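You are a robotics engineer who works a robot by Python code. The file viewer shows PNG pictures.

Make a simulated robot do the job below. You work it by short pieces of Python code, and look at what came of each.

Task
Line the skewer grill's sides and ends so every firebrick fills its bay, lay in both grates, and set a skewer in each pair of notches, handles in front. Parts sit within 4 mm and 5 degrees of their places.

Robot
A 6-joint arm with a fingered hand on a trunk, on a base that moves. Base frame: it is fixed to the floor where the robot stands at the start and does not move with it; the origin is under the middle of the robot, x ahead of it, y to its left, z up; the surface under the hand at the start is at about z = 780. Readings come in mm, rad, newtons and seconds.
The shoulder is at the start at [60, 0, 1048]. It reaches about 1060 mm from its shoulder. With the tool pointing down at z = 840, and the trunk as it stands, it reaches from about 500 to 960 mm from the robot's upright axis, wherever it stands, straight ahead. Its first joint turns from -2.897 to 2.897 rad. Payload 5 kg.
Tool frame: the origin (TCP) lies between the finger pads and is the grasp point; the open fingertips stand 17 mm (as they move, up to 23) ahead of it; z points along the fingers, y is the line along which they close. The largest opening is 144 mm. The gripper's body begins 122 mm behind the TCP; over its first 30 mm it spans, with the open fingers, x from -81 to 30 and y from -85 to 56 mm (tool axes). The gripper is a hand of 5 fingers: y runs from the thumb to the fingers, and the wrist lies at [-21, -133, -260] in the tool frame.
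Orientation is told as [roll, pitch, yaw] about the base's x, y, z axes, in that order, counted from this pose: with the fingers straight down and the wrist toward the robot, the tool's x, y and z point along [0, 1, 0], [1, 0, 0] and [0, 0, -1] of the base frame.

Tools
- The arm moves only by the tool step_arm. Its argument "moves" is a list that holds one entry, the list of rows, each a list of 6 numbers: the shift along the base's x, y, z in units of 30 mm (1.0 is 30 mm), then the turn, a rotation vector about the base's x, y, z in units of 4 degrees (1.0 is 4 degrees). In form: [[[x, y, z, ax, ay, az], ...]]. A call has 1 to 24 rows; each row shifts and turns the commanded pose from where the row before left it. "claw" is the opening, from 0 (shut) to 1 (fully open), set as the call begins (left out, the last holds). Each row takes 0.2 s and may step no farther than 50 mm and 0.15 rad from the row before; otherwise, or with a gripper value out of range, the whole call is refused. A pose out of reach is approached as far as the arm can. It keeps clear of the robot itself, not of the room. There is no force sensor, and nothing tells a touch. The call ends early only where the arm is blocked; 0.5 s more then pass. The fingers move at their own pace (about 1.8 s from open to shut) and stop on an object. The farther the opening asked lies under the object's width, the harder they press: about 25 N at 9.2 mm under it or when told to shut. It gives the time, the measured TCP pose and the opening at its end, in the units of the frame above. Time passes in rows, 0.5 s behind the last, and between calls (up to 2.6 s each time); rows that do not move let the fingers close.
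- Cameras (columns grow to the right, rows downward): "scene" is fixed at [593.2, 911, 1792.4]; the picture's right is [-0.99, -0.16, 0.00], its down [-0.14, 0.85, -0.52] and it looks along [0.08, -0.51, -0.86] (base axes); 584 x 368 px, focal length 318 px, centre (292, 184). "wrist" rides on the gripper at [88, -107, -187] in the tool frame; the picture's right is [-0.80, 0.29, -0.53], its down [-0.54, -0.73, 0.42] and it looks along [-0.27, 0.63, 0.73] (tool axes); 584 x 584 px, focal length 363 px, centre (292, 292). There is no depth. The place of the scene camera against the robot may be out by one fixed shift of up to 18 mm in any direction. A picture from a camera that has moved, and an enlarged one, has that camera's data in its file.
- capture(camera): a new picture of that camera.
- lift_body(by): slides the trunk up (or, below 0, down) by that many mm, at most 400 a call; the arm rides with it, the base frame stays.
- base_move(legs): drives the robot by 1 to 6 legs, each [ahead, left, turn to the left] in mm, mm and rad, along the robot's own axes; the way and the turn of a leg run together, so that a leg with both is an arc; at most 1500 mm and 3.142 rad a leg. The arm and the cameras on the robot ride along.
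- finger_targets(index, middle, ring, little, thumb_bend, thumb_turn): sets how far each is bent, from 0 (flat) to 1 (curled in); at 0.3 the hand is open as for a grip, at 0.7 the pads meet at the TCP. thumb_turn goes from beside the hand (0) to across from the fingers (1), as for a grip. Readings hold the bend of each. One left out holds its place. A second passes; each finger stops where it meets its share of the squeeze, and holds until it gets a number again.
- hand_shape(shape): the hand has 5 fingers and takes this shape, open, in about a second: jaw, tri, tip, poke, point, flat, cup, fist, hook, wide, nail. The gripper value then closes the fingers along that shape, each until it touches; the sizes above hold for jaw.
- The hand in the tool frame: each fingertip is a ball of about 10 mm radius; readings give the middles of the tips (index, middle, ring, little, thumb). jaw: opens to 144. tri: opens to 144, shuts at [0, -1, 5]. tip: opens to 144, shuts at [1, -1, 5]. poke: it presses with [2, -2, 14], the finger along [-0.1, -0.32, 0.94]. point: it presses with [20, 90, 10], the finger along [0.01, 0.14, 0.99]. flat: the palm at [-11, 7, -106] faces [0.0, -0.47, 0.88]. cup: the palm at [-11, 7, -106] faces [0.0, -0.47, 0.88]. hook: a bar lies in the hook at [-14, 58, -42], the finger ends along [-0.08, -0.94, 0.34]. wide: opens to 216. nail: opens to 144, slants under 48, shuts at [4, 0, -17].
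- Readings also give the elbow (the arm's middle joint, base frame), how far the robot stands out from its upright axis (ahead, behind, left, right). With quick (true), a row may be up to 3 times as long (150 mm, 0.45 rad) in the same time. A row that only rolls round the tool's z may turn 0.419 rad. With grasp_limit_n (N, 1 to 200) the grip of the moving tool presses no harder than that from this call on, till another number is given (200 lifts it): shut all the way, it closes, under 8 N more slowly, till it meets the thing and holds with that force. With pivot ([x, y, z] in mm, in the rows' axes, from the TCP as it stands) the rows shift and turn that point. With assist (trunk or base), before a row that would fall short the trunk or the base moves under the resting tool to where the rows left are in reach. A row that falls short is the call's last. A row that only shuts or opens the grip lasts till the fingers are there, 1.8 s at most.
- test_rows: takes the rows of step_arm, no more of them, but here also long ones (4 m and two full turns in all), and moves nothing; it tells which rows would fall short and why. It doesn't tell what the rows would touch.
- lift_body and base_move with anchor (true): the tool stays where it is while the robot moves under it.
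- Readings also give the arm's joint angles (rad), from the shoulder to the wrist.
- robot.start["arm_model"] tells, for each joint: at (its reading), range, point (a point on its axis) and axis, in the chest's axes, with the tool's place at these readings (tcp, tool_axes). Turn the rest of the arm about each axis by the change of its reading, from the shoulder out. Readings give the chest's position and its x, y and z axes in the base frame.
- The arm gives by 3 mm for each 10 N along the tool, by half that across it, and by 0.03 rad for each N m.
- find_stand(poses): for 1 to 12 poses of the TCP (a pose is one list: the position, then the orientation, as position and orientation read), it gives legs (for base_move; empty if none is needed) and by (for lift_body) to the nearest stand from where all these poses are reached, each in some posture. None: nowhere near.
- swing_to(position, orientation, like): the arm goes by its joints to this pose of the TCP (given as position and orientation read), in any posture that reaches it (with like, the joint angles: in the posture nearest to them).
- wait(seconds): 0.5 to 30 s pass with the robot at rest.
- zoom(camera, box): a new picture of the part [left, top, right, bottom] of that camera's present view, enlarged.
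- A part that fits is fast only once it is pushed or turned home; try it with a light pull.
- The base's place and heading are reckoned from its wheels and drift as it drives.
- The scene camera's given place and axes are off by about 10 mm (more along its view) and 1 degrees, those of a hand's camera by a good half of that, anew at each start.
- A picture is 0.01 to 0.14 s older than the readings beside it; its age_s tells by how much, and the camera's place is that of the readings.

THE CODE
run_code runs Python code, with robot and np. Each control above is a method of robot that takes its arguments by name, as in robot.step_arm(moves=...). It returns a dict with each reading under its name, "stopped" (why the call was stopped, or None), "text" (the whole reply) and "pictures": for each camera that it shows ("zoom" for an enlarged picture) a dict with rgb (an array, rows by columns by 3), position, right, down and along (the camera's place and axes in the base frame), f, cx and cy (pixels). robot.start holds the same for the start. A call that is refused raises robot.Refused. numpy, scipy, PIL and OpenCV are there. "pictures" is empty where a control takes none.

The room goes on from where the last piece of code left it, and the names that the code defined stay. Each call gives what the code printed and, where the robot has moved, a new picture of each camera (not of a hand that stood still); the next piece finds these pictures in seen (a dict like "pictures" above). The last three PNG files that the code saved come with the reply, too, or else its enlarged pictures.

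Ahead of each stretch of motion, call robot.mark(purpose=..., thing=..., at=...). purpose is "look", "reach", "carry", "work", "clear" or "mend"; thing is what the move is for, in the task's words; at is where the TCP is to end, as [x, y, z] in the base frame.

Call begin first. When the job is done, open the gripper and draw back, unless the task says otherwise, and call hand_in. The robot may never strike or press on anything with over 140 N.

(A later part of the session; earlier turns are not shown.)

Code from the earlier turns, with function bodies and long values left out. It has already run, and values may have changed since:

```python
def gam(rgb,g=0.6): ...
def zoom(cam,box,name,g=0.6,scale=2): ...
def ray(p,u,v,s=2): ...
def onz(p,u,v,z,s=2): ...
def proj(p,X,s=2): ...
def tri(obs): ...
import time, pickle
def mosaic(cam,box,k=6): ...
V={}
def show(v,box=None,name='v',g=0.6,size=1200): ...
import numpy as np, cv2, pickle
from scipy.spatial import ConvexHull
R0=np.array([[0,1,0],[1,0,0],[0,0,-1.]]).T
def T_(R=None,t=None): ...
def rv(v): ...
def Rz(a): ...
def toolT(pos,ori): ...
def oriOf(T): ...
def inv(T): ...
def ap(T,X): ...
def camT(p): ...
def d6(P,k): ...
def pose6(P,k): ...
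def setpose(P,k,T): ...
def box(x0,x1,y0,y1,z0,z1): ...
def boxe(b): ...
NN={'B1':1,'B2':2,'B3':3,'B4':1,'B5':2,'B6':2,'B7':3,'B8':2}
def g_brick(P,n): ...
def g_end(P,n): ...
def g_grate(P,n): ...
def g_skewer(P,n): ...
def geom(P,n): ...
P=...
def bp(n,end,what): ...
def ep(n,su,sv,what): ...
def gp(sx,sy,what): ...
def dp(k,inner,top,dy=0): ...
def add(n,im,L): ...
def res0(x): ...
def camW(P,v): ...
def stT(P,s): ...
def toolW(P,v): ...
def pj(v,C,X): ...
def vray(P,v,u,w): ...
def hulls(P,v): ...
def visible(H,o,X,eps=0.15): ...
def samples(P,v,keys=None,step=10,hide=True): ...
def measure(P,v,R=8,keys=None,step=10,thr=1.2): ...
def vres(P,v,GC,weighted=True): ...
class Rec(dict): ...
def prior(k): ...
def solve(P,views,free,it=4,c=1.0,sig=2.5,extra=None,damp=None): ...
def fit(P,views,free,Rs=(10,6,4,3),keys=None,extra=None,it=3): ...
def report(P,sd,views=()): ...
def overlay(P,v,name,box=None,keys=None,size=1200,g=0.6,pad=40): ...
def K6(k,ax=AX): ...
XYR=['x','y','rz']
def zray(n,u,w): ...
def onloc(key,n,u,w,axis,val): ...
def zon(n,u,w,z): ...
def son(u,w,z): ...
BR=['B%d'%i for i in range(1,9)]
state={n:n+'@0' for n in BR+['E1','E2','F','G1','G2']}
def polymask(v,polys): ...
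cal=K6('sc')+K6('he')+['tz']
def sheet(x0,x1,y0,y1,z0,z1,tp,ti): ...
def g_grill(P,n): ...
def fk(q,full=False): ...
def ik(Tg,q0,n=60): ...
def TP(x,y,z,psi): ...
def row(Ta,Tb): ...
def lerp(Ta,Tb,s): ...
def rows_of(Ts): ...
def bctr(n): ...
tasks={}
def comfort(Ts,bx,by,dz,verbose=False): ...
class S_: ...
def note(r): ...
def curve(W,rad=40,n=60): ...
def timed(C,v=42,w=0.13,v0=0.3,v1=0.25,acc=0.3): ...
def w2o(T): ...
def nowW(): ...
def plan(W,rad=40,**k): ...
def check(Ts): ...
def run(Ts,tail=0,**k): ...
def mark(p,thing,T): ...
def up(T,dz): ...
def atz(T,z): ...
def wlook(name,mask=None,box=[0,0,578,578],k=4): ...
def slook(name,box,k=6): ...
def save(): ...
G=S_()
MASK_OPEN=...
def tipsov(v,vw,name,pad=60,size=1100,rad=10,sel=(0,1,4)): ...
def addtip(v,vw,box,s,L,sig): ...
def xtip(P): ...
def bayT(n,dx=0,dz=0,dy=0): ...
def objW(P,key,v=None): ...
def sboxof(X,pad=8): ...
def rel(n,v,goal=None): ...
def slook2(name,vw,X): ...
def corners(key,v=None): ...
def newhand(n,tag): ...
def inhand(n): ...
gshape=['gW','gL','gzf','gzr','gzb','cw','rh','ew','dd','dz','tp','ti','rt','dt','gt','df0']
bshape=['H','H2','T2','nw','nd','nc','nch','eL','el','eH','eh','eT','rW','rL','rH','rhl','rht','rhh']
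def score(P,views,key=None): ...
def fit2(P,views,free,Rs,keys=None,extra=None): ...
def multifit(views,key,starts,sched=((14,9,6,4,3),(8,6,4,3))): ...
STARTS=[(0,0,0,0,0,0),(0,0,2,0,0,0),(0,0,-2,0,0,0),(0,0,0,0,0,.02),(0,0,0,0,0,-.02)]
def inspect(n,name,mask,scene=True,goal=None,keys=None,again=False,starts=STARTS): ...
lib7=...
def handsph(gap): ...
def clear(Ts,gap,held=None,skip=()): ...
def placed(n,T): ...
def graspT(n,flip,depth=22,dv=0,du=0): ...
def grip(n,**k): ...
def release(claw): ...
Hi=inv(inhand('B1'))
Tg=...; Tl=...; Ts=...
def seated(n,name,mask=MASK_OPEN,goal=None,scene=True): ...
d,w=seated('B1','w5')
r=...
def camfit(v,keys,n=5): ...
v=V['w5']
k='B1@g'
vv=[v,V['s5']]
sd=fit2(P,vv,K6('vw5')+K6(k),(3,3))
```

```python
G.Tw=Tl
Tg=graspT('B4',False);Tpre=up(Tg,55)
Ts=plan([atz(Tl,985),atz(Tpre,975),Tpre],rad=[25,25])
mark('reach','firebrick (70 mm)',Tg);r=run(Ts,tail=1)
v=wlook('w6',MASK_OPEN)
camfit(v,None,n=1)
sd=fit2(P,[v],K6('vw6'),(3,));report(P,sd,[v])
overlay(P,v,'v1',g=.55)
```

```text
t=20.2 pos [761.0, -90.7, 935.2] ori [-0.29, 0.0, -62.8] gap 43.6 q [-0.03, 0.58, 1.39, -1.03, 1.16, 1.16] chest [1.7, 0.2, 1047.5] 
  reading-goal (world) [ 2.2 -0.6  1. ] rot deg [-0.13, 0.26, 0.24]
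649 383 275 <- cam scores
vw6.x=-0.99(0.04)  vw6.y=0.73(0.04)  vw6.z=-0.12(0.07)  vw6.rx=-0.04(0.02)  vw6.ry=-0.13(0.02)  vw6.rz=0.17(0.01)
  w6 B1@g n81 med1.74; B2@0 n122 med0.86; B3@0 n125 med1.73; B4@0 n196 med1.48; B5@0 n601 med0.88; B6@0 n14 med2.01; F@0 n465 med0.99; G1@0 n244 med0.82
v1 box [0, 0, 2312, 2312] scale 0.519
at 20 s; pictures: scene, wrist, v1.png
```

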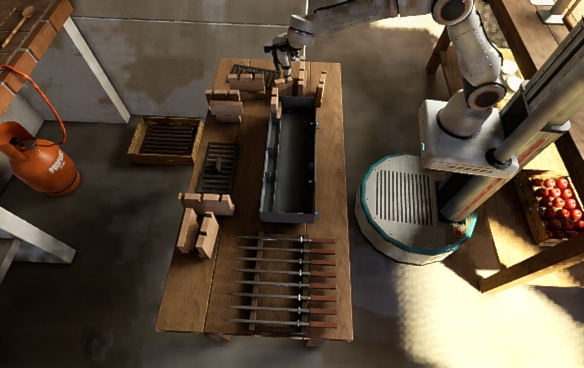

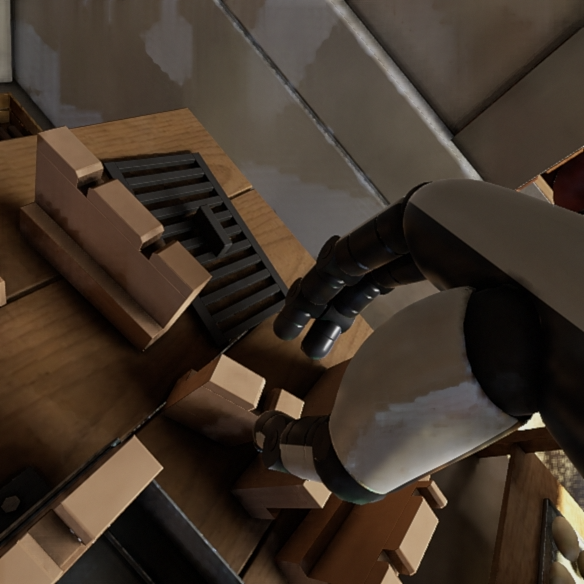

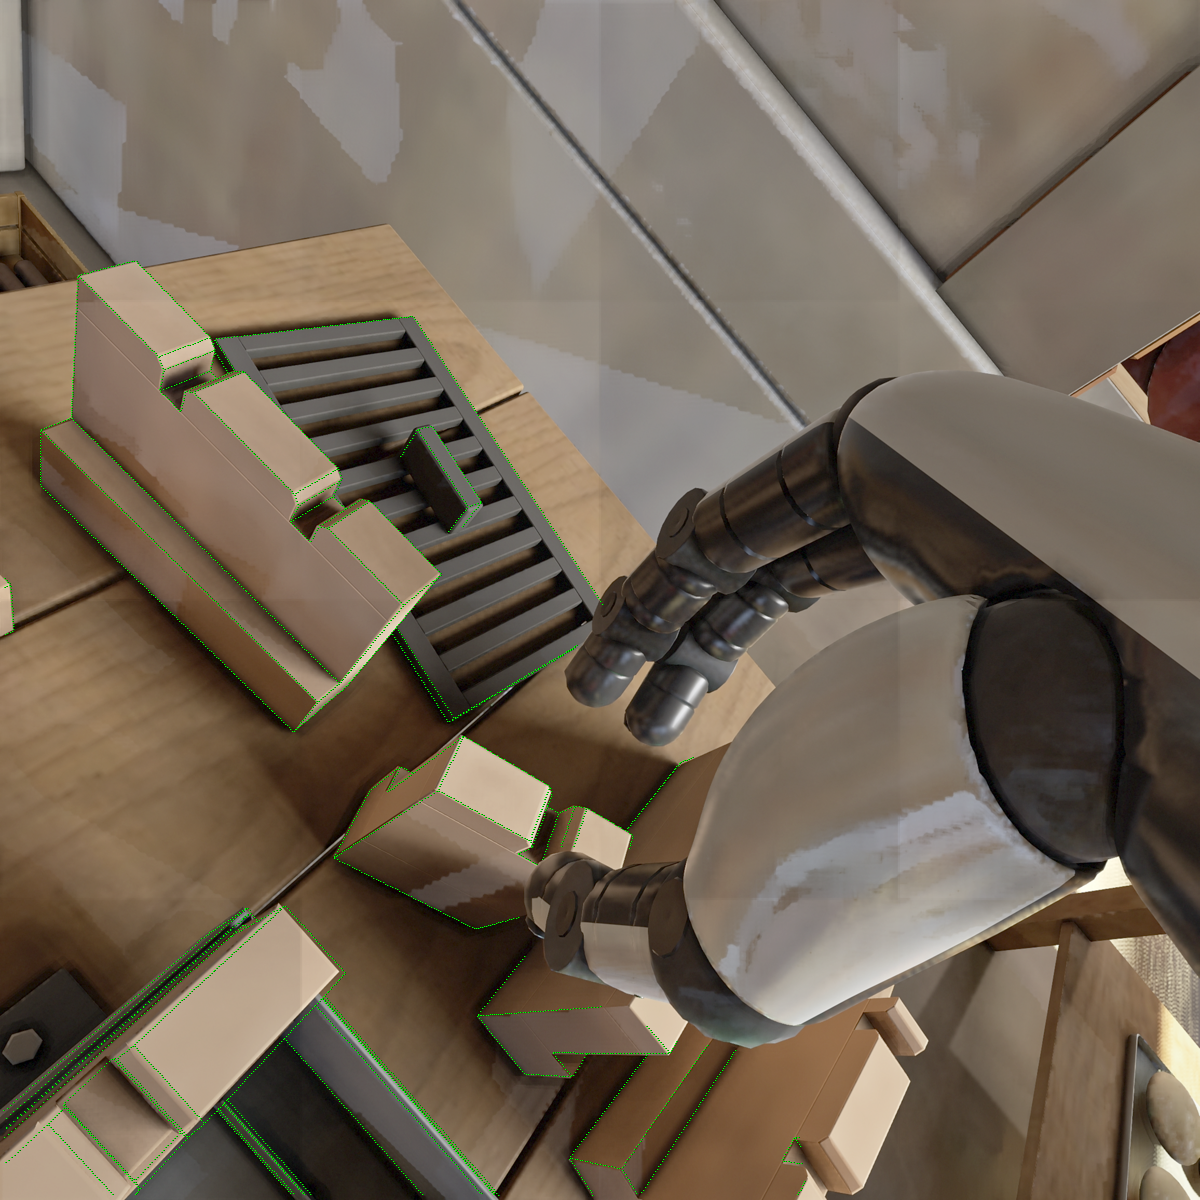

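```python
def globalfit(names,more=(),Rs=(5,3,3),show=True):
    vs=[V[k] for k in names];keys=sorted({o for v in vs for o in v['objs']})
    fr=cal+list(more)
    for k in keys: fr+=K6(k,XYR) if k.endswith('@0') else K6(k)
    for v in vs:
        if v['cam']=='wrist': fr+=K6('v'+v['name'])
        if v['st']>0 and v['cam']=='wrist': fr+=K6('st%d'%v['st'])
    for R in Rs:
        for v in vs: measure(P,v,R if v['cam']=='wrist' else max(2.5,R/2))
        sd=solve(P,vs,fr,it=2,c=max(0.7,R/4),extra=xtip)
    report(P,{k:s for k,s in sd.items() if k in cal or k in more or k[:2] in('F@','st') or '@g' in k},vs if show else ())
    return sd
t0=time.time()
ALL=['s0','s3','s5','w0','w1','w2','w3','w4','w5','w6']
sd=globalfit(ALL,gshape+bshape,Rs=(8,5,4,3));print(time.time()-t0)
print({k:[round(P[a]*(57.3 if '.r' in a else 1),2) for a in K6('v'+k)] for k in ALL if k[0]=='w'})
overlay(P,V['w6'],'v1',g=.55,box=[0,1300,1800,2312])
```

```text
sc.x=7.98(1.34)  sc.y=5.14(0.87)  sc.z=-3.93(0.94)  sc.rx=-0.51(0.04)  sc.ry=0.97(0.05)  sc.rz=-0.01(0.05)  he.x=-2.63(0.37)  he.y=0.17(0.45)  he.z=7.88(0.62)  he.rx=0.17(0.05)  he.ry=0.45(0.05)  he.rz=0.43(0.06)  tz=782.93(0.66)  gW=169.80(0.10)  gL=505.42(0.28)  gzf=32.78(0.13)  gzr=103.04(0.11)  gzb=29.16(0.15)  cw=33.56(0.06)  rh=12.46(0.10)  ew=21.73(0.06)  dd=19.06(0.12)  dz=102.54(0.28)  tp=3.72(0.06)  ti=1.45(0.02)  rt=3.00(0.04)  dt=2.94(0.08)  gt=2.88(0.04)  df0=-164.62(0.14)  H=113.29(0.09)  H2=38.77(0.08)  T2=32.00(0.03)  nw=9.50(0.04)  nd=13.97(0.07)  nc=2.98(0.04)  nch=3.03(0.07)  eL=125.71(0.35)  el=94.89(0.46)  eH=99.64(0.19)  eh=40.94(0.24)  eT=19.95(0.08)  rW=123.40(0.12)  rL=228.26(0.19)  rH=6.49(0.13)  rhl=51.68(0.22)  rht=9.35(0.14)  rhh=32.88(0.14)  B1@g.x=84.18(0.14)  B1@g.y=-208.92(0.21)  B1@g.z=33.92(0.18)  B1@g.rx=-0.09(0.09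)  B1@g.ry=0.02(0.10)  B1@g.rz=180.43(0.13)  F@0.x=676.94(0.50)  F@0.y=236.72(0.42)  F@0.rz=5.98(0.06)
  s0 B1@0 n79 med0.44; B2@0 n85 med0.42; B3@0 n122 med0.42; B4@0 n56 med0.49; B5@0 n144 med0.54; B6@0 n85 med0.31; B7@0 n155 med0.26; B8@0 n126 med0.36; E1@0 n91 med0.26; E2@0 n98 med0.50; F@0 n1708 med0.57; G1@0 n73 med0.24; G2@0 n166 med0.47
  s3 B1@h3 n105 med0.32; B2@0 n86 med0.43; B3@0 n100 med0.34; B4@0 n28 med0.57; B5@0 n65 med0.54; F@0 n1657 med0.58; G1@0 n36 med0.42
  s5 B1@g n95 med0.26; B2@0 n63 med0.39; B3@0 n53 med0.33; B4@0 n21 med1.15; B5@0 n23 med0.71; F@0 n617 med0.58; G1@0 n6 med0.26
  w0 B1@0 n93 med0.20; B2@0 n224 med0.36; B3@0 n346 med0.40; B4@0 n104 med0.55; B5@0 n175 med0.32; B6@0 n164 med0.23; E1@0 n124 med0.27; F@0 n1246 med0.37; G1@0 n149 med0.70; G2@0 n183 med0.66
  w1 B1@0 n327 med0.38; B2@0 n270 med0.76; B3@0 n607 med0.46; B4@0 n137 med0.28; B5@0 n269 med0.44; B6@0 n126 med0.32; E1@0 n60 med0.40; F@0 n177 med0.58; G1@0 n154 med0.42
  w2 B1@h n276 med0.21; B2@0 n336 med0.69; B3@0 n681 med0.42; B4@0 n92 med0.17; B5@0 n151 med0.27; B6@0 n15 med0.95; F@0 n28 med0.39; G1@0 n149 med0.36
  w3 B1@h3 n276 med0.15; B3@0 n30 med0.65; B4@0 n181 med0.87; B6@0 n58 med0.31; E1@0 n172 med0.30; F@0 n1813 med0.39; G1@0 n35 med0.27; G2@0 n320 med0.45
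  w4 B1@h4 n258 med0.35; B4@0 n161 med0.45; B6@0 n47 med0.49; B7@0 n11 med0.03; E1@0 n158 med0.29; F@0 n1783 med0.27; G1@0 n2 med0.05; G2@0 n351 med0.58
  w5 B1@g n240 med0.38; B4@0 n57 med0.22; B6@0 n55 med0.37; E1@0 n164 med0.34; F@0 n1732 med0.32; G2@0 n373 med0.72
  w6 B1@g n105 med1.03; B2@0 n119 med0.55; B3@0 n126 med0.47; B4@0 n238 med0.95; B5@0 n625 med0.71; B6@0 n13 med0.51; F@0 n519 med1.67; G1@0 n251 med0.57
64.02648949623108
{'w0': [0.17, 0.16, 0.13, 0.07, 0.04, 0.03], 'w1': [-0.66, 0.22, 0.02, 0.02, 0.03, 0.05], 'w2': [0.67, 0.05, -0.35, 0.0, -0.01, 0.01], 'w3': [-0.07, 0.68, -0.09, -0.07, -0.04, -0.1], 'w4': [-0.2, -0.31, -0.51, -0.07, -0.02, -0.02], 'w5': [1.18, -0.53, 0.74, 0.01, 0.09, 0.02], 'w6': [-0.61, 0.87, 0.04, -0.02, -0.1, 0.08]}
v1 box [0, 1300, 1800, 2312] scale 0.667
at 20 s; pictures: v1.png
```

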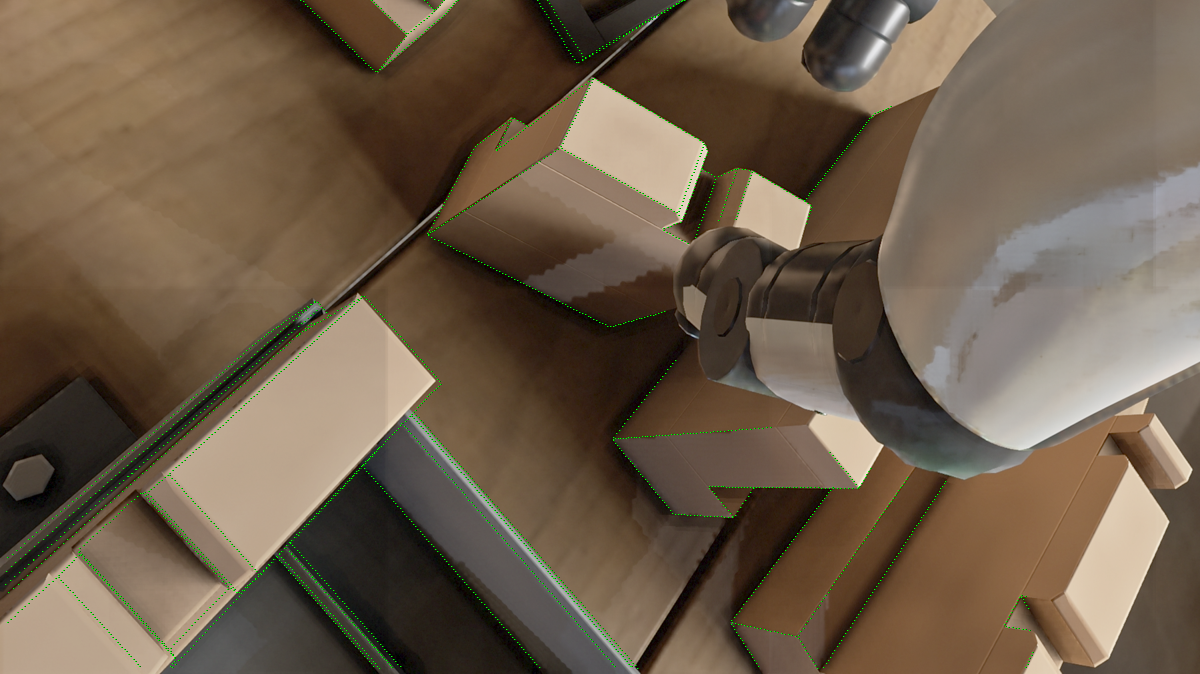

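```python
xtip0=xtip
def xtip(P):
    r=[(P[n+'.n%d'%(i+1)]-P[n+'.n%d'%i]-60)/0.05 for n in BR for i in range(NN[n]-1)]
    return np.r_[xtip0(P),r]
LN=[n+'.L' for n in BR]+[n+'.n%d'%i for n in BR for i in range(NN[n])]
sd=globalfit(ALL,gshape+bshape+LN+['T'],Rs=(8,5,4,3))
overlay(P,V['w6'],'v1',g=.55,box=[0,1300,1300,2312])
```

```text
sc.x=7.26(1.34)  sc.y=4.86(0.92)  sc.z=-3.83(1.12)  sc.rx=-0.52(0.04)  sc.ry=1.00(0.05)  sc.rz=0.01(0.05)  he.x=-2.56(0.38)  he.y=-0.12(0.45)  he.z=7.76(0.63)  he.rx=0.13(0.05)  he.ry=0.45(0.05)  he.rz=0.42(0.06)  tz=782.95(0.66)  gW=169.79(0.12)  gL=505.13(0.35)  gzf=32.79(0.13)  gzr=103.11(0.12)  gzb=29.18(0.15)  cw=33.52(0.06)  rh=12.44(0.10)  ew=21.59(0.06)  dd=19.06(0.12)  dz=102.92(0.28)  tp=3.70(0.05)  ti=1.48(0.02)  rt=3.02(0.04)  dt=2.89(0.08)  gt=2.94(0.03)  df0=-164.49(0.16)  H=113.45(0.11)  H2=38.74(0.08)  T2=31.82(0.04)  nw=9.49(0.04)  nd=14.04(0.07)  nc=2.99(0.04)  nch=3.10(0.07)  eL=125.73(0.37)  el=94.96(0.46)  eH=99.76(0.20)  eh=41.00(0.25)  eT=19.90(0.08)  rW=123.22(0.13)  rL=228.19(0.21)  rH=6.44(0.13)  rhl=53.18(0.20)  rht=9.25(0.13)  rhh=32.81(0.14)  B1.L=84.79(0.11)  B2.L=100.21(0.13)  B3.L=175.16(0.13)  B4.L=70.17(0.11)  B5.L=144.68(0.18)  B6.L=129.82(0.33)  B7.L=159.73(0.51)  B8.L=115.00(0.76)  B1.n0=0.69(0.06)  B2.n0=-37.68(0.07)  B2.n1=22.32(0.08)  B3.n0=-60.19(0.06)  B3.n1=-0.18(0.06)  B3.n2=59.82(0.06)  B4.n0=-7.29(0.08)  B5.n0=-30.92(0.10)  B5.n1=29.07(0.10)  B6.n0=-22.89(0.27)  B6.n1=37.11(0.26)  B7.n0=-52.39(0.36)  B7.n1=7.61(0.36)  B7.n2=67.61(0.36)  B8.n0=-44.15(0.52)  B8.n1=15.85(0.52)  T=19.77(0.03)  B1@g.x=84.42(0.16)  B1@g.y=-208.79(0.22)  B1@g.z=33.36(0.15)  B1@g.rx=-0.10(0.09)  B1@g.ry=-0.19(0.09)  B1@g.rz=180.57(0.10)  F@0.x=677.07(0.50)  F@0.y=236.74(0.45)  F@0.rz=5.95(0.06)
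  s0 B1@0 n79 med0.42; B2@0 n86 med0.45; B3@0 n122 med0.44; B4@0 n57 med0.48; B5@0 n132 med0.51; B6@0 n86 med0.31; B7@0 n154 med0.23; B8@0 n125 med0.34; E1@0 n91 med0.27; E2@0 n98 med0.52; F@0 n1709 med0.57; G1@0 n73 med0.39; G2@0 n167 med0.55
  s3 B1@h3 n105 med0.37; B2@0 n86 med0.50; B3@0 n100 med0.43; B4@0 n29 med0.54; B5@0 n62 med0.55; F@0 n1662 med0.57; G1@0 n36 med0.46
  s5 B1@g n92 med0.77; B2@0 n62 med0.44; B3@0 n53 med0.38; B4@0 n22 med0.83; B5@0 n23 med0.77; F@0 n618 med0.56; G1@0 n6 med0.21
  w0 B1@0 n93 med0.51; B2@0 n224 med0.27; B3@0 n343 med0.42; B4@0 n104 med0.53; B5@0 n177 med0.49; B6@0 n171 med0.33; E1@0 n122 med0.29; F@0 n1245 med0.38; G1@0 n149 med0.58; G2@0 n186 med0.52
  w1 B1@0 n326 med0.53; B2@0 n270 med0.69; B3@0 n607 med0.43; B4@0 n136 med0.81; B5@0 n269 med0.38; B6@0 n128 med0.42; E1@0 n60 med0.44; F@0 n175 med0.48; G1@0 n156 med0.60
  w2 B1@h n276 med0.25; B2@0 n335 med0.75; B3@0 n681 med0.42; B4@0 n92 med0.89; B5@0 n149 med0.45; B6@0 n15 med0.93; F@0 n28 med0.45; G1@0 n148 med0.65
  w3 B1@h3 n278 med0.24; B3@0 n30 med0.17; B4@0 n182 med0.59; B6@0 n57 med0.44; E1@0 n172 med0.28; F@0 n1808 med0.40; G1@0 n36 med0.22; G2@0 n328 med0.33
  w4 B1@h4 n257 med0.40; B4@0 n160 med0.52; B6@0 n47 med0.55; B7@0 n11 med0.07; E1@0 n158 med0.31; F@0 n1783 med0.30; G1@0 n2 med0.08; G2@0 n358 med0.40
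  w5 B1@g n239 med0.72; B4@0 n57 med0.32; B6@0 n55 med0.43; E1@0 n164 med0.36; F@0 n1737 med0.33; G2@0 n373 med0.46
  w6 B1@g n261 med0.87; B2@0 n119 med0.46; B3@0 n127 med0.43; B4@0 n235 med1.12; B5@0 n622 med0.67; B6@0 n13 med0.21; F@0 n556 med1.13; G1@0 n255 med0.65
v1 box [0, 1300, 1300, 2312] scale 0.923
at 20 s; pictures: v1.png
```

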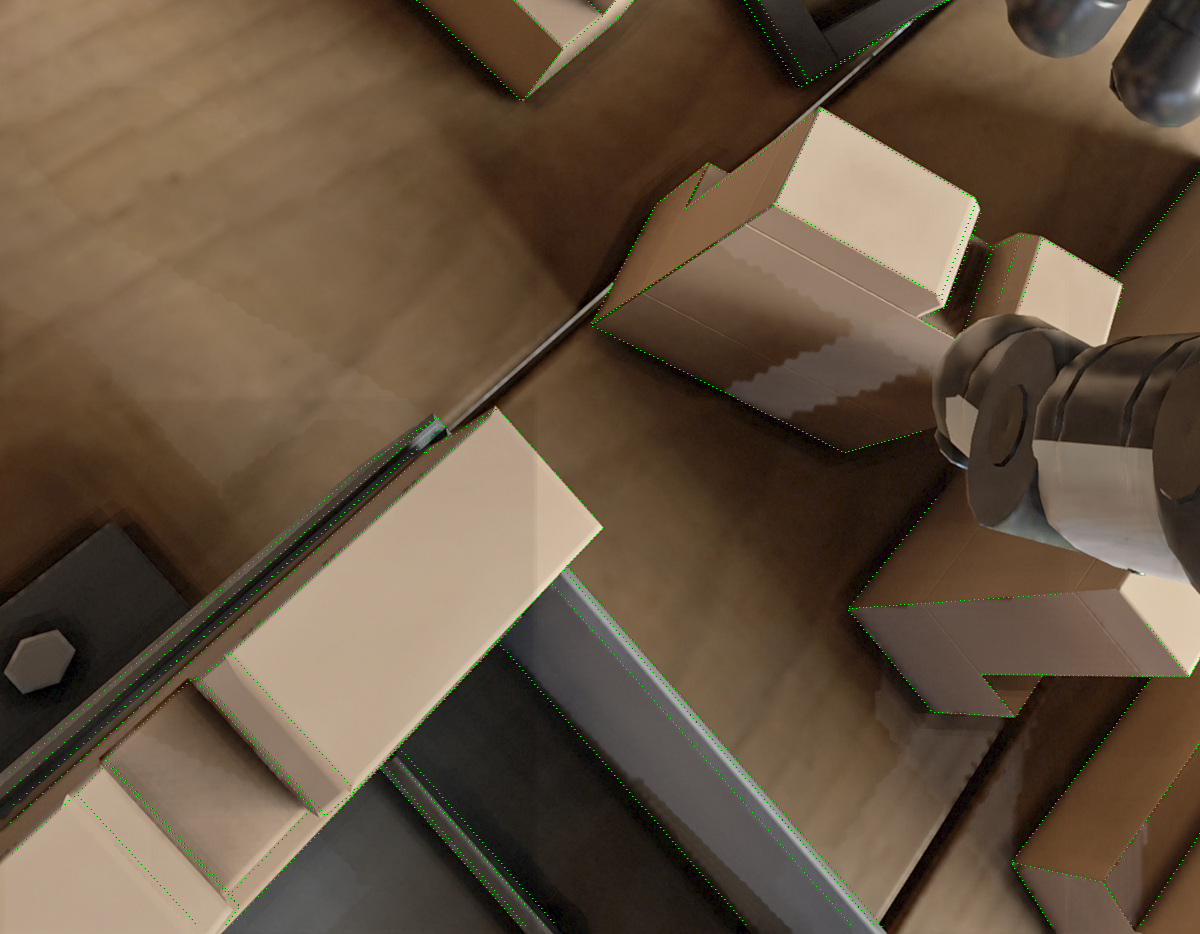

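```python
P['T']=19.9;P['T2']=31.9
BAYI={'B1':(1,0),'B7':(1,1),'B2':(1,2),'B5':(1,3),'B6':(-1,0),'B3':(-1,1),'B4':(-1,2),'B8':(-1,3)}
def bayT(n,dx=0,dz=0,dy=0):
    s,i=BAYI[n];c='df' if s>0 else 'dn'
    e=[-P['gL']/2-P['dt']/2]+[P[c+'%d'%j] for j in range(3)]+[P['gL']/2+P['dt']/2]
    return objW(P,'F@0')@T_(Rz(np.pi if s>0 else 0),[s*(P['gW']/2-0.8-dx),(e[i]+e[i+1])/2+dy,P['gzf']+dz])
def pick(n,Tg,gap,thing):
    W=plan([Tg],v=25);c=clear(W,gap)
    assert c[0]>1.0
    r=run(W);assert not r['stopped']
    r=grip(n);assert 10<r['finger_gap']<22
    return r
def carry(n,W,thing,rad=45,v=38,goal=None,force=False):
    Ts=plan(W,rad=rad,v=v);c=clear(Ts[2:],14,held=n);ok=check(Ts)
    if ok and (min(c)>4 or force):
        mark('carry',thing,(bayT(n) if goal is None else goal)@inv(inhand(n)));r=run(Ts,tail=1);print(r['fingertips']);return not r['stopped']
    print('NOT RUN');return False
G.Tw=toolW(P,V['w6'])
Tg=graspT('B4',False);print(Tg[:3,3],G.Tw[:3,3])
pick('B4',Tg,44,'')
Th=bayT('B4',1.5,80)@inv(inhand('B4'))
if carry('B4',[atz(Tg,1045),atz(Th,1035),Th],'firebrick (70 mm)',rad=[45,30]):
    pass
```

```text
[760.2 -89.9 879.4] [760.4 -90.9 935.8]
clearance hand {'B1': 15.6, 'B4': 11.3} table 81 
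t=21.6 pos [759.5, -90.4, 878.6] ori [0.17, 0.34, -62.8] gap 43.6 q [-0.03, 0.64, 1.44, -1.04, 1.05, 1.28] chest [1.7, 0.2, 1047.5] 
  reading-goal (world) [-0.7 -0.5 -0.8] rot deg [0.38, 0.0, 0.35]
t=23.5 pos [761.2, -89.4, 876.9] ori [0.06, 0.34, -62.8] gap 14.5 q [-0.03, 0.64, 1.44, -1.04, 1.05, 1.28] chest [1.9, 0.1, 1047.5] 
[[11.8, 13.8, 5.2], [-11.9, 15.4, 4.7], [-35.0, -9.5, -87.8], [-51.6, -9.5, -96.1], [0.3, -20.1, 4.0]] [0.67, 0.67, 0.99, 1.0, 0.65, 1.0]
clearance hand {} table 114 load {'B1': 15.5, 'F': 9.7}
rows 20 ikerr 0.0 qmin [-0.63, 0.15, 1.28, -1.05, 0.74, 0.62] qmax [-0.03, 0.64, 1.8, -0.7, 1.33, 1.29] max dq 0.09
every row is in reach
t=28.2 pos [594.9, 327.7, 990.8] ori [-0.06, 0.23, 6.19] gap 14.0 q [-0.63, 0.2, 1.8, -0.72, 0.74, 0.68] chest [1.3, 1.6, 1047.7] 
  reading-goal (world) [-0.3  1.2 -1.4] rot deg [-0.08, 0.22, 0.23]
[[11.8, 13.8, 5.2], [-11.9, 15.4, 4.7], [-36.0, -7.6, -92.1], [-51.5, -8.7, -99.9], [0.3, -20.1, 4.0]]
at 28 s; pictures: scene, wrist
```

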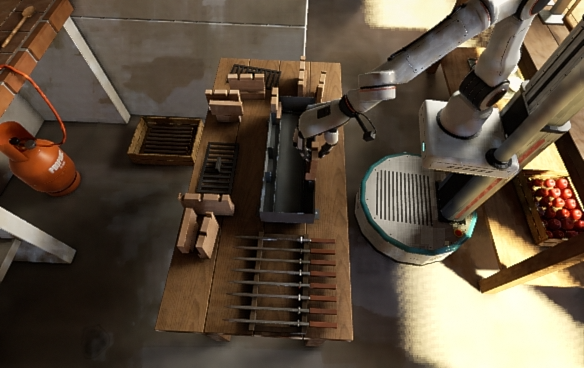

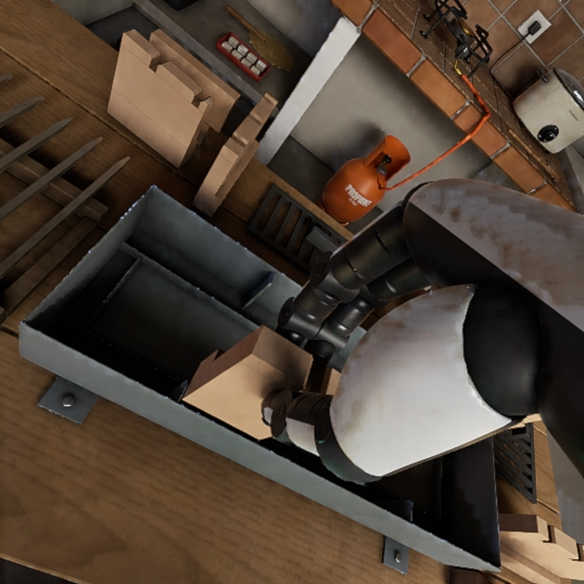

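```python
MASK_GRIP=[[(272,325),(278,296),(300,278),(318,245),(385,205),(420,178),(584,178),(584,425),(510,425),(400,478),(372,488),(335,480),(316,462),(268,441),(258,404),(272,383),(293,380),(298,346)]]
MASK_OPEN=[[(270,325),(283,285),(325,232),(385,205),(420,178),(584,178),(584,425),(520,425),(400,496),(370,508),(330,500),(255,470),(248,425),(270,408),(328,410),(335,365),(305,362)]]
STARTS=[(0,0,0,0,0,0),(0,0,2,0,0,0),(0,0,-2,0,0,0),(0,0,0,0,0,.03),(0,0,0,0,0,-.03),(-2,0,0,0,0,0),(2,0,0,0,0,0)]
def inspect(n,name,mask,scene=True,goal=None,keys=None,again=False,starts=None):
    if not again:
        k=newhand(n,name[1:]);v=wlook(name,mask);vv=[v]
        if scene: vv.append(slook2('s'+name[1:],v,corners(k,v)))
    else:
        k=state[n];v=V[name];vv=[v]+([V['s'+name[1:]]] if scene else [])
    fixed=[o for o in v['objs'] if o!=k and (keys is None or o in keys)]
    camfit(v,fixed,n=0)
    multifit(vv,k,starts or STARTS,sched=((20,12,8,5,3),(10,6,4,3)))
    sd=fit2(P,vv,K6('v'+name)+K6(k),(3,3),fixed+[k])
    report(P,sd,vv);G.Tw=toolW(P,v)
    return rel(n,v,goal)
inspect('B4','w7',MASK_GRIP)
DV=['df1','df2','dn0','dn1','dn2']
ALL+=['w7','s7']
sd=globalfit(ALL,gshape+DV,Rs=(5,3),show=False);rel('B4',V['w7'])
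overlay(P,V['w7'],'v1',g=.5,box=[0,700,2100,2312]);overlay(P,V['s7'],'v2',keys=[state['B4']],pad=60,g=.5)
```

```text
1903 1904 <- cam scores
207 207 207 207 207 207 207 207 <- scores
vw7.x=-0.57(0.06)  vw7.y=0.32(0.04)  vw7.z=0.61(0.09)  vw7.rx=0.04(0.02)  vw7.ry=-0.02(0.01)  vw7.rz=0.07(0.01)  B4@h7.x=-11.44(0.14)  B4@h7.y=0.19(0.11)  B4@h7.z=-94.90(0.36)  B4@h7.rx=-0.04(0.07)  B4@h7.ry=-0.48(0.07)  B4@h7.rz=-0.02(0.13)
  w7 B1@g n8 med2.64; B2@0 n16 med0.39; B3@0 n162 med0.73; B4@h7 n176 med0.16; B7@0 n296 med0.53; B8@0 n270 med0.64; E2@0 n146 med0.48; F@0 n2735 med0.55; G1@0 n90 med0.65; G2@0 n147 med0.66
  s7 B4@h7 n111 med0.62; F@0 n239 med0.82
B4 off its place (grill axes): mm [-1.78, 2.42, 81.11] deg [0.0, -0.24, -0.01]
sc.x=7.21(1.08)  sc.y=4.96(0.75)  sc.z=-4.64(0.82)  sc.rx=-0.52(0.03)  sc.ry=1.01(0.04)  sc.rz=-0.00(0.04)  he.x=-2.54(0.36)  he.y=-0.09(0.43)  he.z=7.76(0.61)  he.rx=0.13(0.05)  he.ry=0.44(0.05)  he.rz=0.41(0.05)  tz=782.98(0.64)  gW=169.81(0.08)  gL=505.41(0.20)  gzf=32.80(0.10)  gzr=103.10(0.06)  gzb=29.22(0.11)  cw=33.48(0.05)  rh=12.32(0.08)  ew=21.52(0.05)  dd=19.05(0.09)  dz=102.69(0.18)  tp=3.65(0.04)  ti=1.49(0.02)  rt=3.05(0.04)  dt=2.91(0.07)  gt=2.97(0.03)  df0=-164.64(0.10)  df1=0.83(0.69)  df2=104.70(0.14)  dn0=-119.59(0.15)  dn1=59.89(0.31)  dn2=134.81(0.17)  B1@g.x=84.62(0.14)  B1@g.y=-208.94(0.17)  B1@g.z=33.45(0.14)  B1@g.rx=-0.10(0.08)  B1@g.ry=-0.11(0.08)  B1@g.rz=180.53(0.10)  F@0.x=676.94(0.42)  F@0.y=236.93(0.40)  F@0.rz=5.97(0.05)
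B4 off its place (grill axes): mm [-1.78, 2.54, 81.03] deg [0.01, -0.23, -0.02]
v1 box [0, 700, 2100, 2312] scale 0.571
v2 box [0, 0, 188, 341] scale 3.519
at 28 s; pictures: v1.png, v2.png
```

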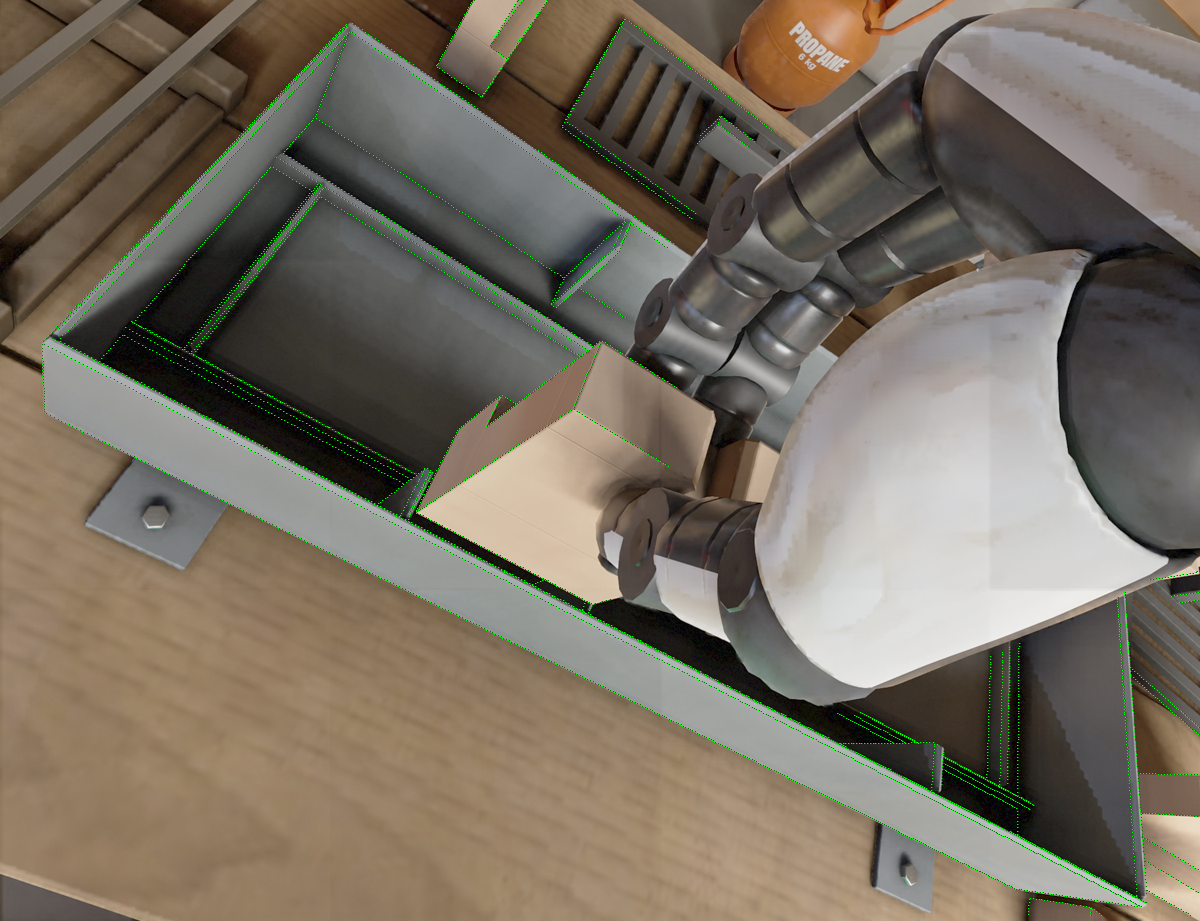

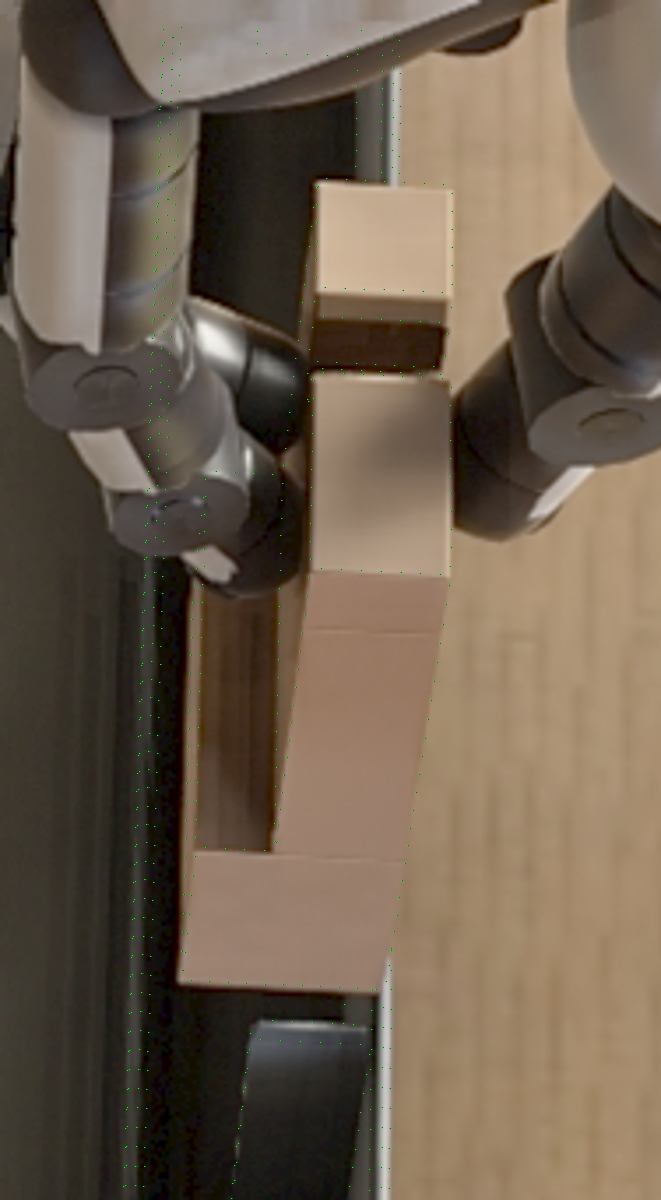

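```python
P.update(gL=505.4,df0=-164.6,df1=0,df2=104.65,dn0=-119.6,dn1=60,dn2=134.7,dt=3,cw=33.55)
def insert(n,steps,tail=0,goal=None):
    Hi=inv(inhand(n));f=goal or (lambda dx,dz:bayT(n,dx,dz))
    return run([G.Tw]+[f(dx,dz)@Hi for dx,dz in steps],tail=tail)
G.Tw=toolW(P,V['w7'])
insert('B4',[(0.5,78),(1.2,75),(1.2,73)],tail=1)
inspect('B4','w8',MASK_GRIP,starts=STARTS[:1])
```

```text
t=29.3 pos [599.1, 326.7, 982.8] ori [-0.06, 0.23, 6.19] gap 13.5 q [-0.62, 0.21, 1.8, -0.72, 0.72, 0.68] chest [1.3, 1.6, 1047.7] 
  reading-goal (world) [ 2.6  0.5 -0.9] rot deg [-0.06, -0.23, 0.2]
1980 1976 <- cam scores
212 211 <- scores
vw8.x=0.60(0.06)  vw8.y=-1.33(0.04)  vw8.z=0.05(0.08)  vw8.rx=0.10(0.02)  vw8.ry=-0.01(0.01)  vw8.rz=-0.05(0.01)  B4@h8.x=-11.92(0.14)  B4@h8.y=-0.40(0.11)  B4@h8.z=-95.13(0.36)  B4@h8.rx=-0.41(0.07)  B4@h8.ry=-0.16(0.07)  B4@h8.rz=0.76(0.13)
  w8 B1@g n19 med2.33; B2@0 n12 med0.71; B3@0 n137 med0.75; B4@h8 n177 med0.18; B7@0 n309 med0.40; B8@0 n276 med0.58; E2@0 n149 med0.25; F@0 n2828 med0.55; G1@0 n93 med0.56; G2@0 n152 med0.67
  s8 B4@h8 n109 med0.49; F@0 n262 med0.73
B4 off its place (grill axes): mm [1.8, -0.93, 73.0] deg [-0.38, 0.05, 0.78]
at 29 s; pictures: scene, wrist, 230_zoom.png, 231_zoom.png, 232_zoom.png
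```

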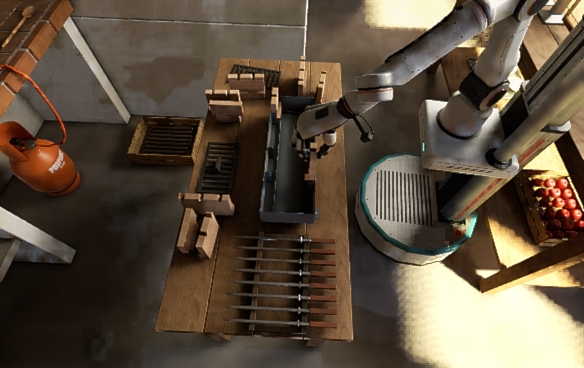

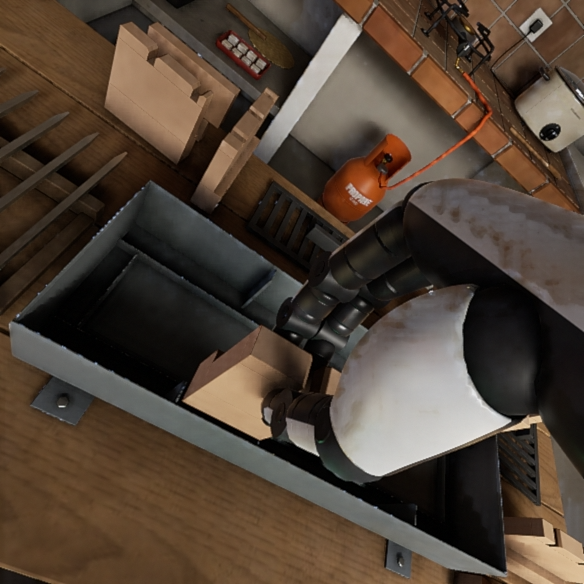

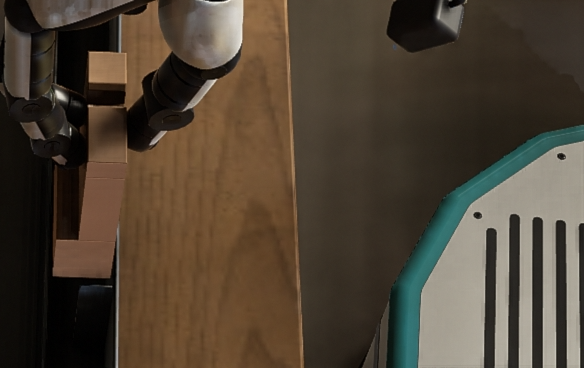

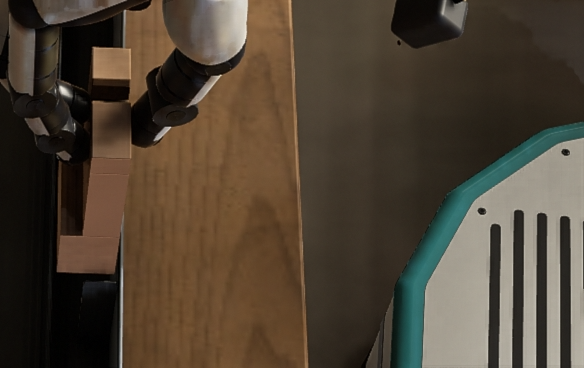

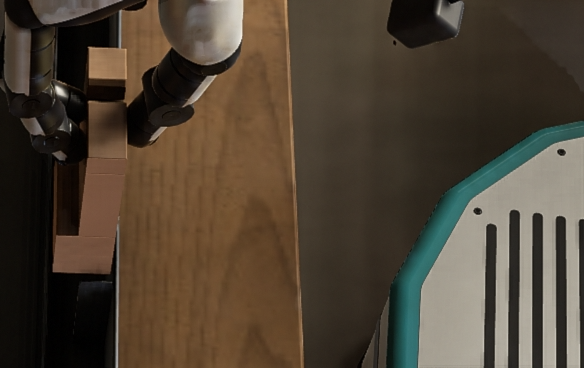

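```python
SEAT=[(1.0,70),(0.8,66),(0.6,60),(0.4,51),(0.1,41),(-.1,31),(-.3,22),(-.3,15),(-.2,10),(0,5),(0,1.5),(0,0)]
r=insert('B4',SEAT)
print((G.T[:3,3]-G.Tw[:3,3]))
if not r['stopped'] and G.T[2,3]-G.Tw[2,3]<3:
    placed('B4',bayT('B4',0,0.6));Tl=G.Tw
    mark('clear','firebrick (70 mm)',atz(Tl,985));release(0.31)
    seated('B4','w9')
TF=objW(P,'F@0')
def mk(n,a,b):
    p=bctr(n);g=ap(bayT(n),[10,0,0]);return [TP(*p,879,a),TP(*p,1020,a),TP(*g[:2],1040,b),TP(*g[:2],912,b)]
for n,(a,b) in {'B2':(-182.1,6),'B3x':(4.7,-174),'B5':(-78.9,6),'B6':(-80.5,6),'B7':(96.75,6),'B8':(1.65,6)}.items(): tasks[n]=mk(n[:2],a,b)
best=[]
grp=['B2','B3x','B5','B6','B8','E1']
for bx in(150,180,210):
    for by in(0,50,100,150):
        for dz in(-40,0,40):
            c=[comfort(tasks[k],bx,by,dz) for k in grp];best.append((min(c),bx,by,dz,np.round(c,2).tolist()))
for b in sorted(best,reverse=True)[:10]: print(b)
```

```text
t=31.9 pos [596.2, 324.7, 911.6] ori [0.4, 0.17, 5.56] gap 13.5 q [-0.62, 0.29, 1.89, -0.83, 0.56, 0.92] chest [1.2, 1.6, 1047.7] 
  reading-goal (world) [ 0.9 -1.1  0.7] rot deg [-0.0, 0.0, 0.35]
[ 0.9 -1.1  0.7]
t=33.6 pos [596.9, 325.9, 910.6] ori [0.4, 0.29, 5.67] gap 44.9 q [-0.62, 0.29, 1.89, -0.83, 0.56, 0.92] chest [1.1, 1.5, 1047.7] 
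167 167 <- scores
vw9.x=0.62(0.05)  vw9.y=0.17(0.04)  vw9.z=-0.35(0.11)  vw9.rx=-0.03(0.02)  vw9.ry=0.01(0.02)  vw9.rz=-0.03(0.01)  B4@g.x=-84.55(0.41)  B4@g.y=96.79(0.25)  B4@g.z=33.99(0.29)  B4@g.rx=-0.01(0.13)  B4@g.ry=-0.01(0.19)  B4@g.rz=0.50(0.17)
  w9 B4@g n170 med0.34; B7@0 n311 med0.49; B8@0 n218 med0.37; E2@0 n118 med0.20; F@0 n1725 med0.47; G2@0 n138 med0.36
  s9 B4@g n96 med0.37; F@0 n271 med0.65
B4 off its place (grill axes): mm [-0.45, -0.56, 1.19] deg [-0.01, -0.01, 0.5]
(np.float64(0.037960954845809525), 180, 150, -40, [0.08, 0.15, 0.23, 0.04, 0.12, 0.23])
(np.float64(-0.01998392773453561), 180, 100, -40, [0.13, 0.14, 0.3, -0.02, 0.22, 0.17])
(np.float64(-0.03486223349121631), 180, 150, 0, [-0.03, 0.35, 0.14, -0.01, 0.07, 0.37])
(np.float64(-0.035562982247068775), 210, 150, -40, [0.08, 0.19, 0.24, -0.04, 0.06, 0.32])
(np.float64(-0.06580279673342276), 150, 100, 40, [-0.07, 0.24, 0.13, -0.03, 0.2, 0.16])
(np.float64(-0.06892195789770161), 180, 100, 0, [0.02, 0.27, 0.21, -0.07, 0.18, 0.33])
(np.float64(-0.0816563326602191), 210, 150, 0, [-0.03, 0.32, 0.15, -0.08, 0.01, 0.28])
(np.float64(-0.10180424930861864), 180, 50, 0, [0.09, 0.2, 0.29, -0.1, -0.04, 0.25])
(np.float64(-0.11009921628762909), 180, 100, 40, [-0.07, 0.22, 0.14, -0.11, 0.14, 0.34])
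(np.float64(-0.11053394464179878), 210, 100, -40, [0.14, 0.19, 0.31, -0.11, 0.17, 0.32])
at 34 s; pictures: scene, wrist, 253_zoom.png, 254_zoom.png, 255_zoom.png
```

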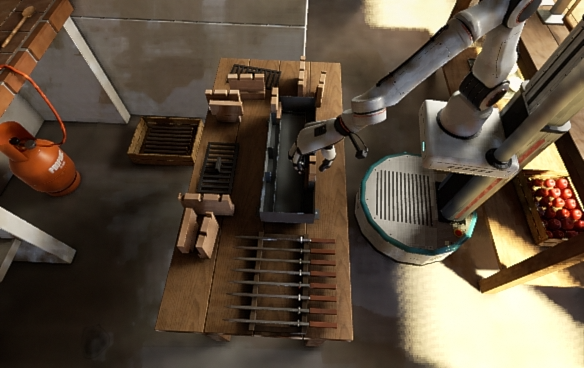

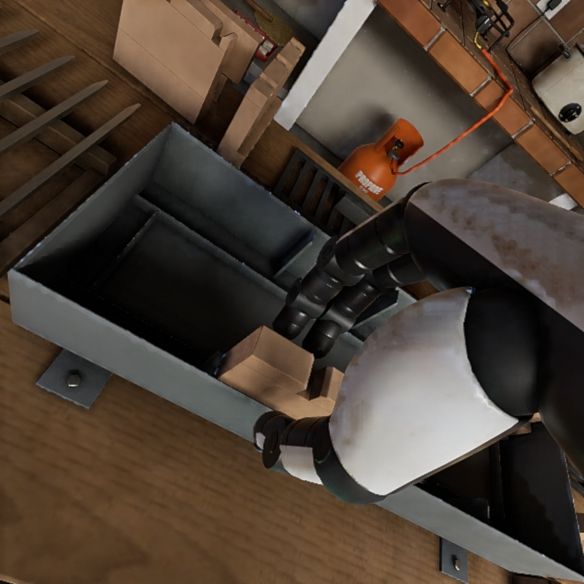

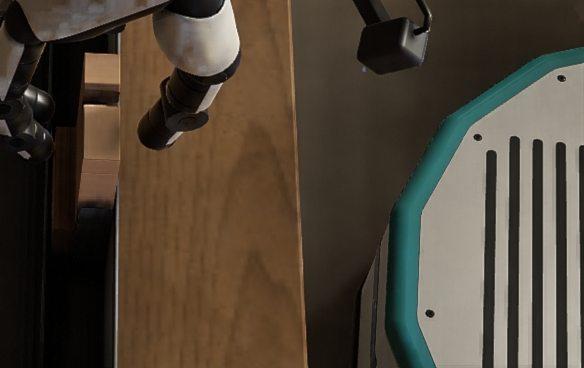

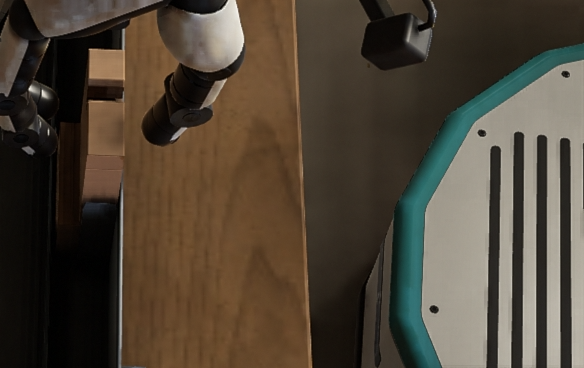

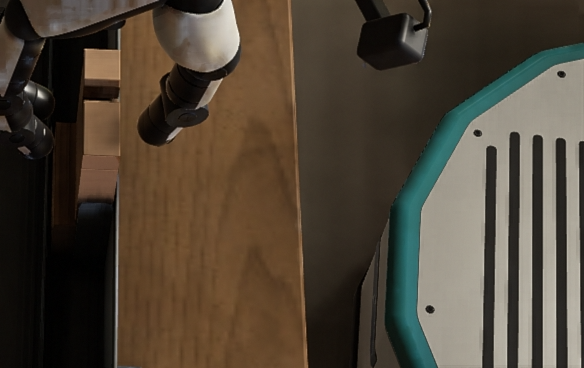

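```python
def pathq(Ws,bx,by,dz,n=10):
    B=inv(T_(None,[bx,by,1048+dz]));T=B@Ws[0];psi=np.arctan2(T[1,1],T[0,1])
    if psi>2.3: psi-=2*np.pi
    az=np.arctan2(T[1,3],T[0,3]);q,e=ik(T,np.array([-az,0.2,1.8,0,1.2,-0.55-(psi-az)*.9]));Q=[q];E=e
    for a,b in zip(Ws[:-1],Ws[1:]):
        for s in np.linspace(0,1,n+1)[1:]: q,e=ik(B@lerp(a,b,s),q);Q.append(q);E=max(E,e)
    Q=np.array(Q);print('  err%.1f'%E,'min',Q.min(0).round(2).tolist(),'max',Q.max(0).round(2).tolist(),'maxstep',np.abs(np.diff(Q,axis=0)).max().round(2))
def mid(a,b,psi): return TP(*((a[:3,3]+b[:3,3])/2),psi)
for st in[(180,150,0),(180,150,-40),(180,120,-20)]:
    print(st)
    for k in grp:
        W=list(tasks[k])
        if k in('B2','B3x'): W=W[:2]+[mid(W[1],W[2],-87)]+W[2:]
        print(k,end='');pathq(W,*st)
```

```text
(180, 150, 0)
B2  err0.0 min [-0.31, -0.19, 1.53, -1.16, 0.32, 0.14] max [0.48, 0.49, 2.23, -0.38, 2.35, 2.18] maxstep 0.26
B3x  err0.0 min [-0.17, -0.25, 1.7, -1.16, 0.62, -1.79] max [0.82, 0.31, 2.2, 0.72, 2.45, 2.55] maxstep 0.45
B5  err0.0 min [-0.58, -0.02, 1.18, -1.06, 0.49, 0.54] max [0.18, 0.7, 2.1, -0.66, 1.41, 1.29] maxstep 0.2
B6  err0.0 min [0.01, -0.43, 0.72, -1.18, 0.56, -1.44] max [0.51, 0.91, 2.51, 0.7, 1.75, 1.23] maxstep 0.4
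B8  err0.0 min [-0.84, -0.34, 1.05, -1.05, 0.64, 0.53] max [-0.67, 0.76, 2.43, -0.76, 1.1, 1.27] maxstep 0.19
E1  err0.0 min [-0.06, -0.04, 0.82, -1.23, 1.12, 0.97] max [0.05, 0.85, 2.13, -1.09, 1.84, 1.62] maxstep 0.19
(180, 150, -40)
B2  err0.0 min [-0.31, -0.21, 1.46, -1.28, 0.43, 0.07] max [0.48, 0.44, 2.18, -0.38, 2.52, 2.1] maxstep 0.23
B3x  err0.0 min [-0.17, -0.28, 1.63, -1.25, 0.74, -1.7] max [0.82, 0.26, 2.12, 0.61, 2.66, 2.48] maxstep 0.4
B5  err0.0 min [-0.58, -0.05, 1.09, -1.07, 0.58, 0.45] max [0.18, 0.66, 2.06, -0.64, 1.51, 1.2] maxstep 0.21
B6  err0.0 min [0.01, -0.45, 0.56, -1.24, 0.67, -1.29] max [0.51, 0.9, 2.46, 0.52, 1.88, 1.15] maxstep 0.46
B8  err0.0 min [-0.84, -0.36, 0.95, -0.94, 0.73, 0.45] max [-0.67, 0.72, 2.38, -0.76, 1.2, 1.08] maxstep 0.2
E1  err0.0 min [-0.06, -0.06, 0.68, -1.29, 1.21, 0.83] max [0.05, 0.82, 2.09, -1.09, 1.97, 1.5] maxstep 0.22
(180, 120, -20)
B2  err0.0 min [-0.39, -0.17, 1.55, -1.19, 0.4, 0.21] max [0.43, 0.43, 2.18, -0.45, 2.43, 2.19] maxstep 0.23
B3x  err0.0 min [-0.23, -0.29, 1.65, -1.2, 0.69, -1.71] max [0.78, 0.3, 2.18, 0.7, 2.55, 2.56] maxstep 0.43
B5  err0.0 min [-0.64, 0.01, 1.16, -1.08, 0.57, 0.55] max [0.13, 0.66, 2.03, -0.69, 1.49, 1.28] maxstep 0.19
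B6  err0.0 min [-0.03, -0.49, 0.65, -1.22, 0.56, -1.21] max [0.42, 0.9, 2.52, 0.55, 1.85, 1.21] maxstep 0.42
B8  err0.0 min [-0.9, -0.29, 0.87, -1.02, 0.72, 0.48] max [-0.71, 0.81, 2.35, -0.78, 1.22, 1.22] maxstep 0.22
E1  err0.0 min [-0.1, -0.05, 0.73, -1.28, 1.21, 0.91] max [-0.02, 0.84, 2.11, -1.1, 1.95, 1.59] maxstep 0.21
at 34 s; pictures: none, as the robot has not moved
```

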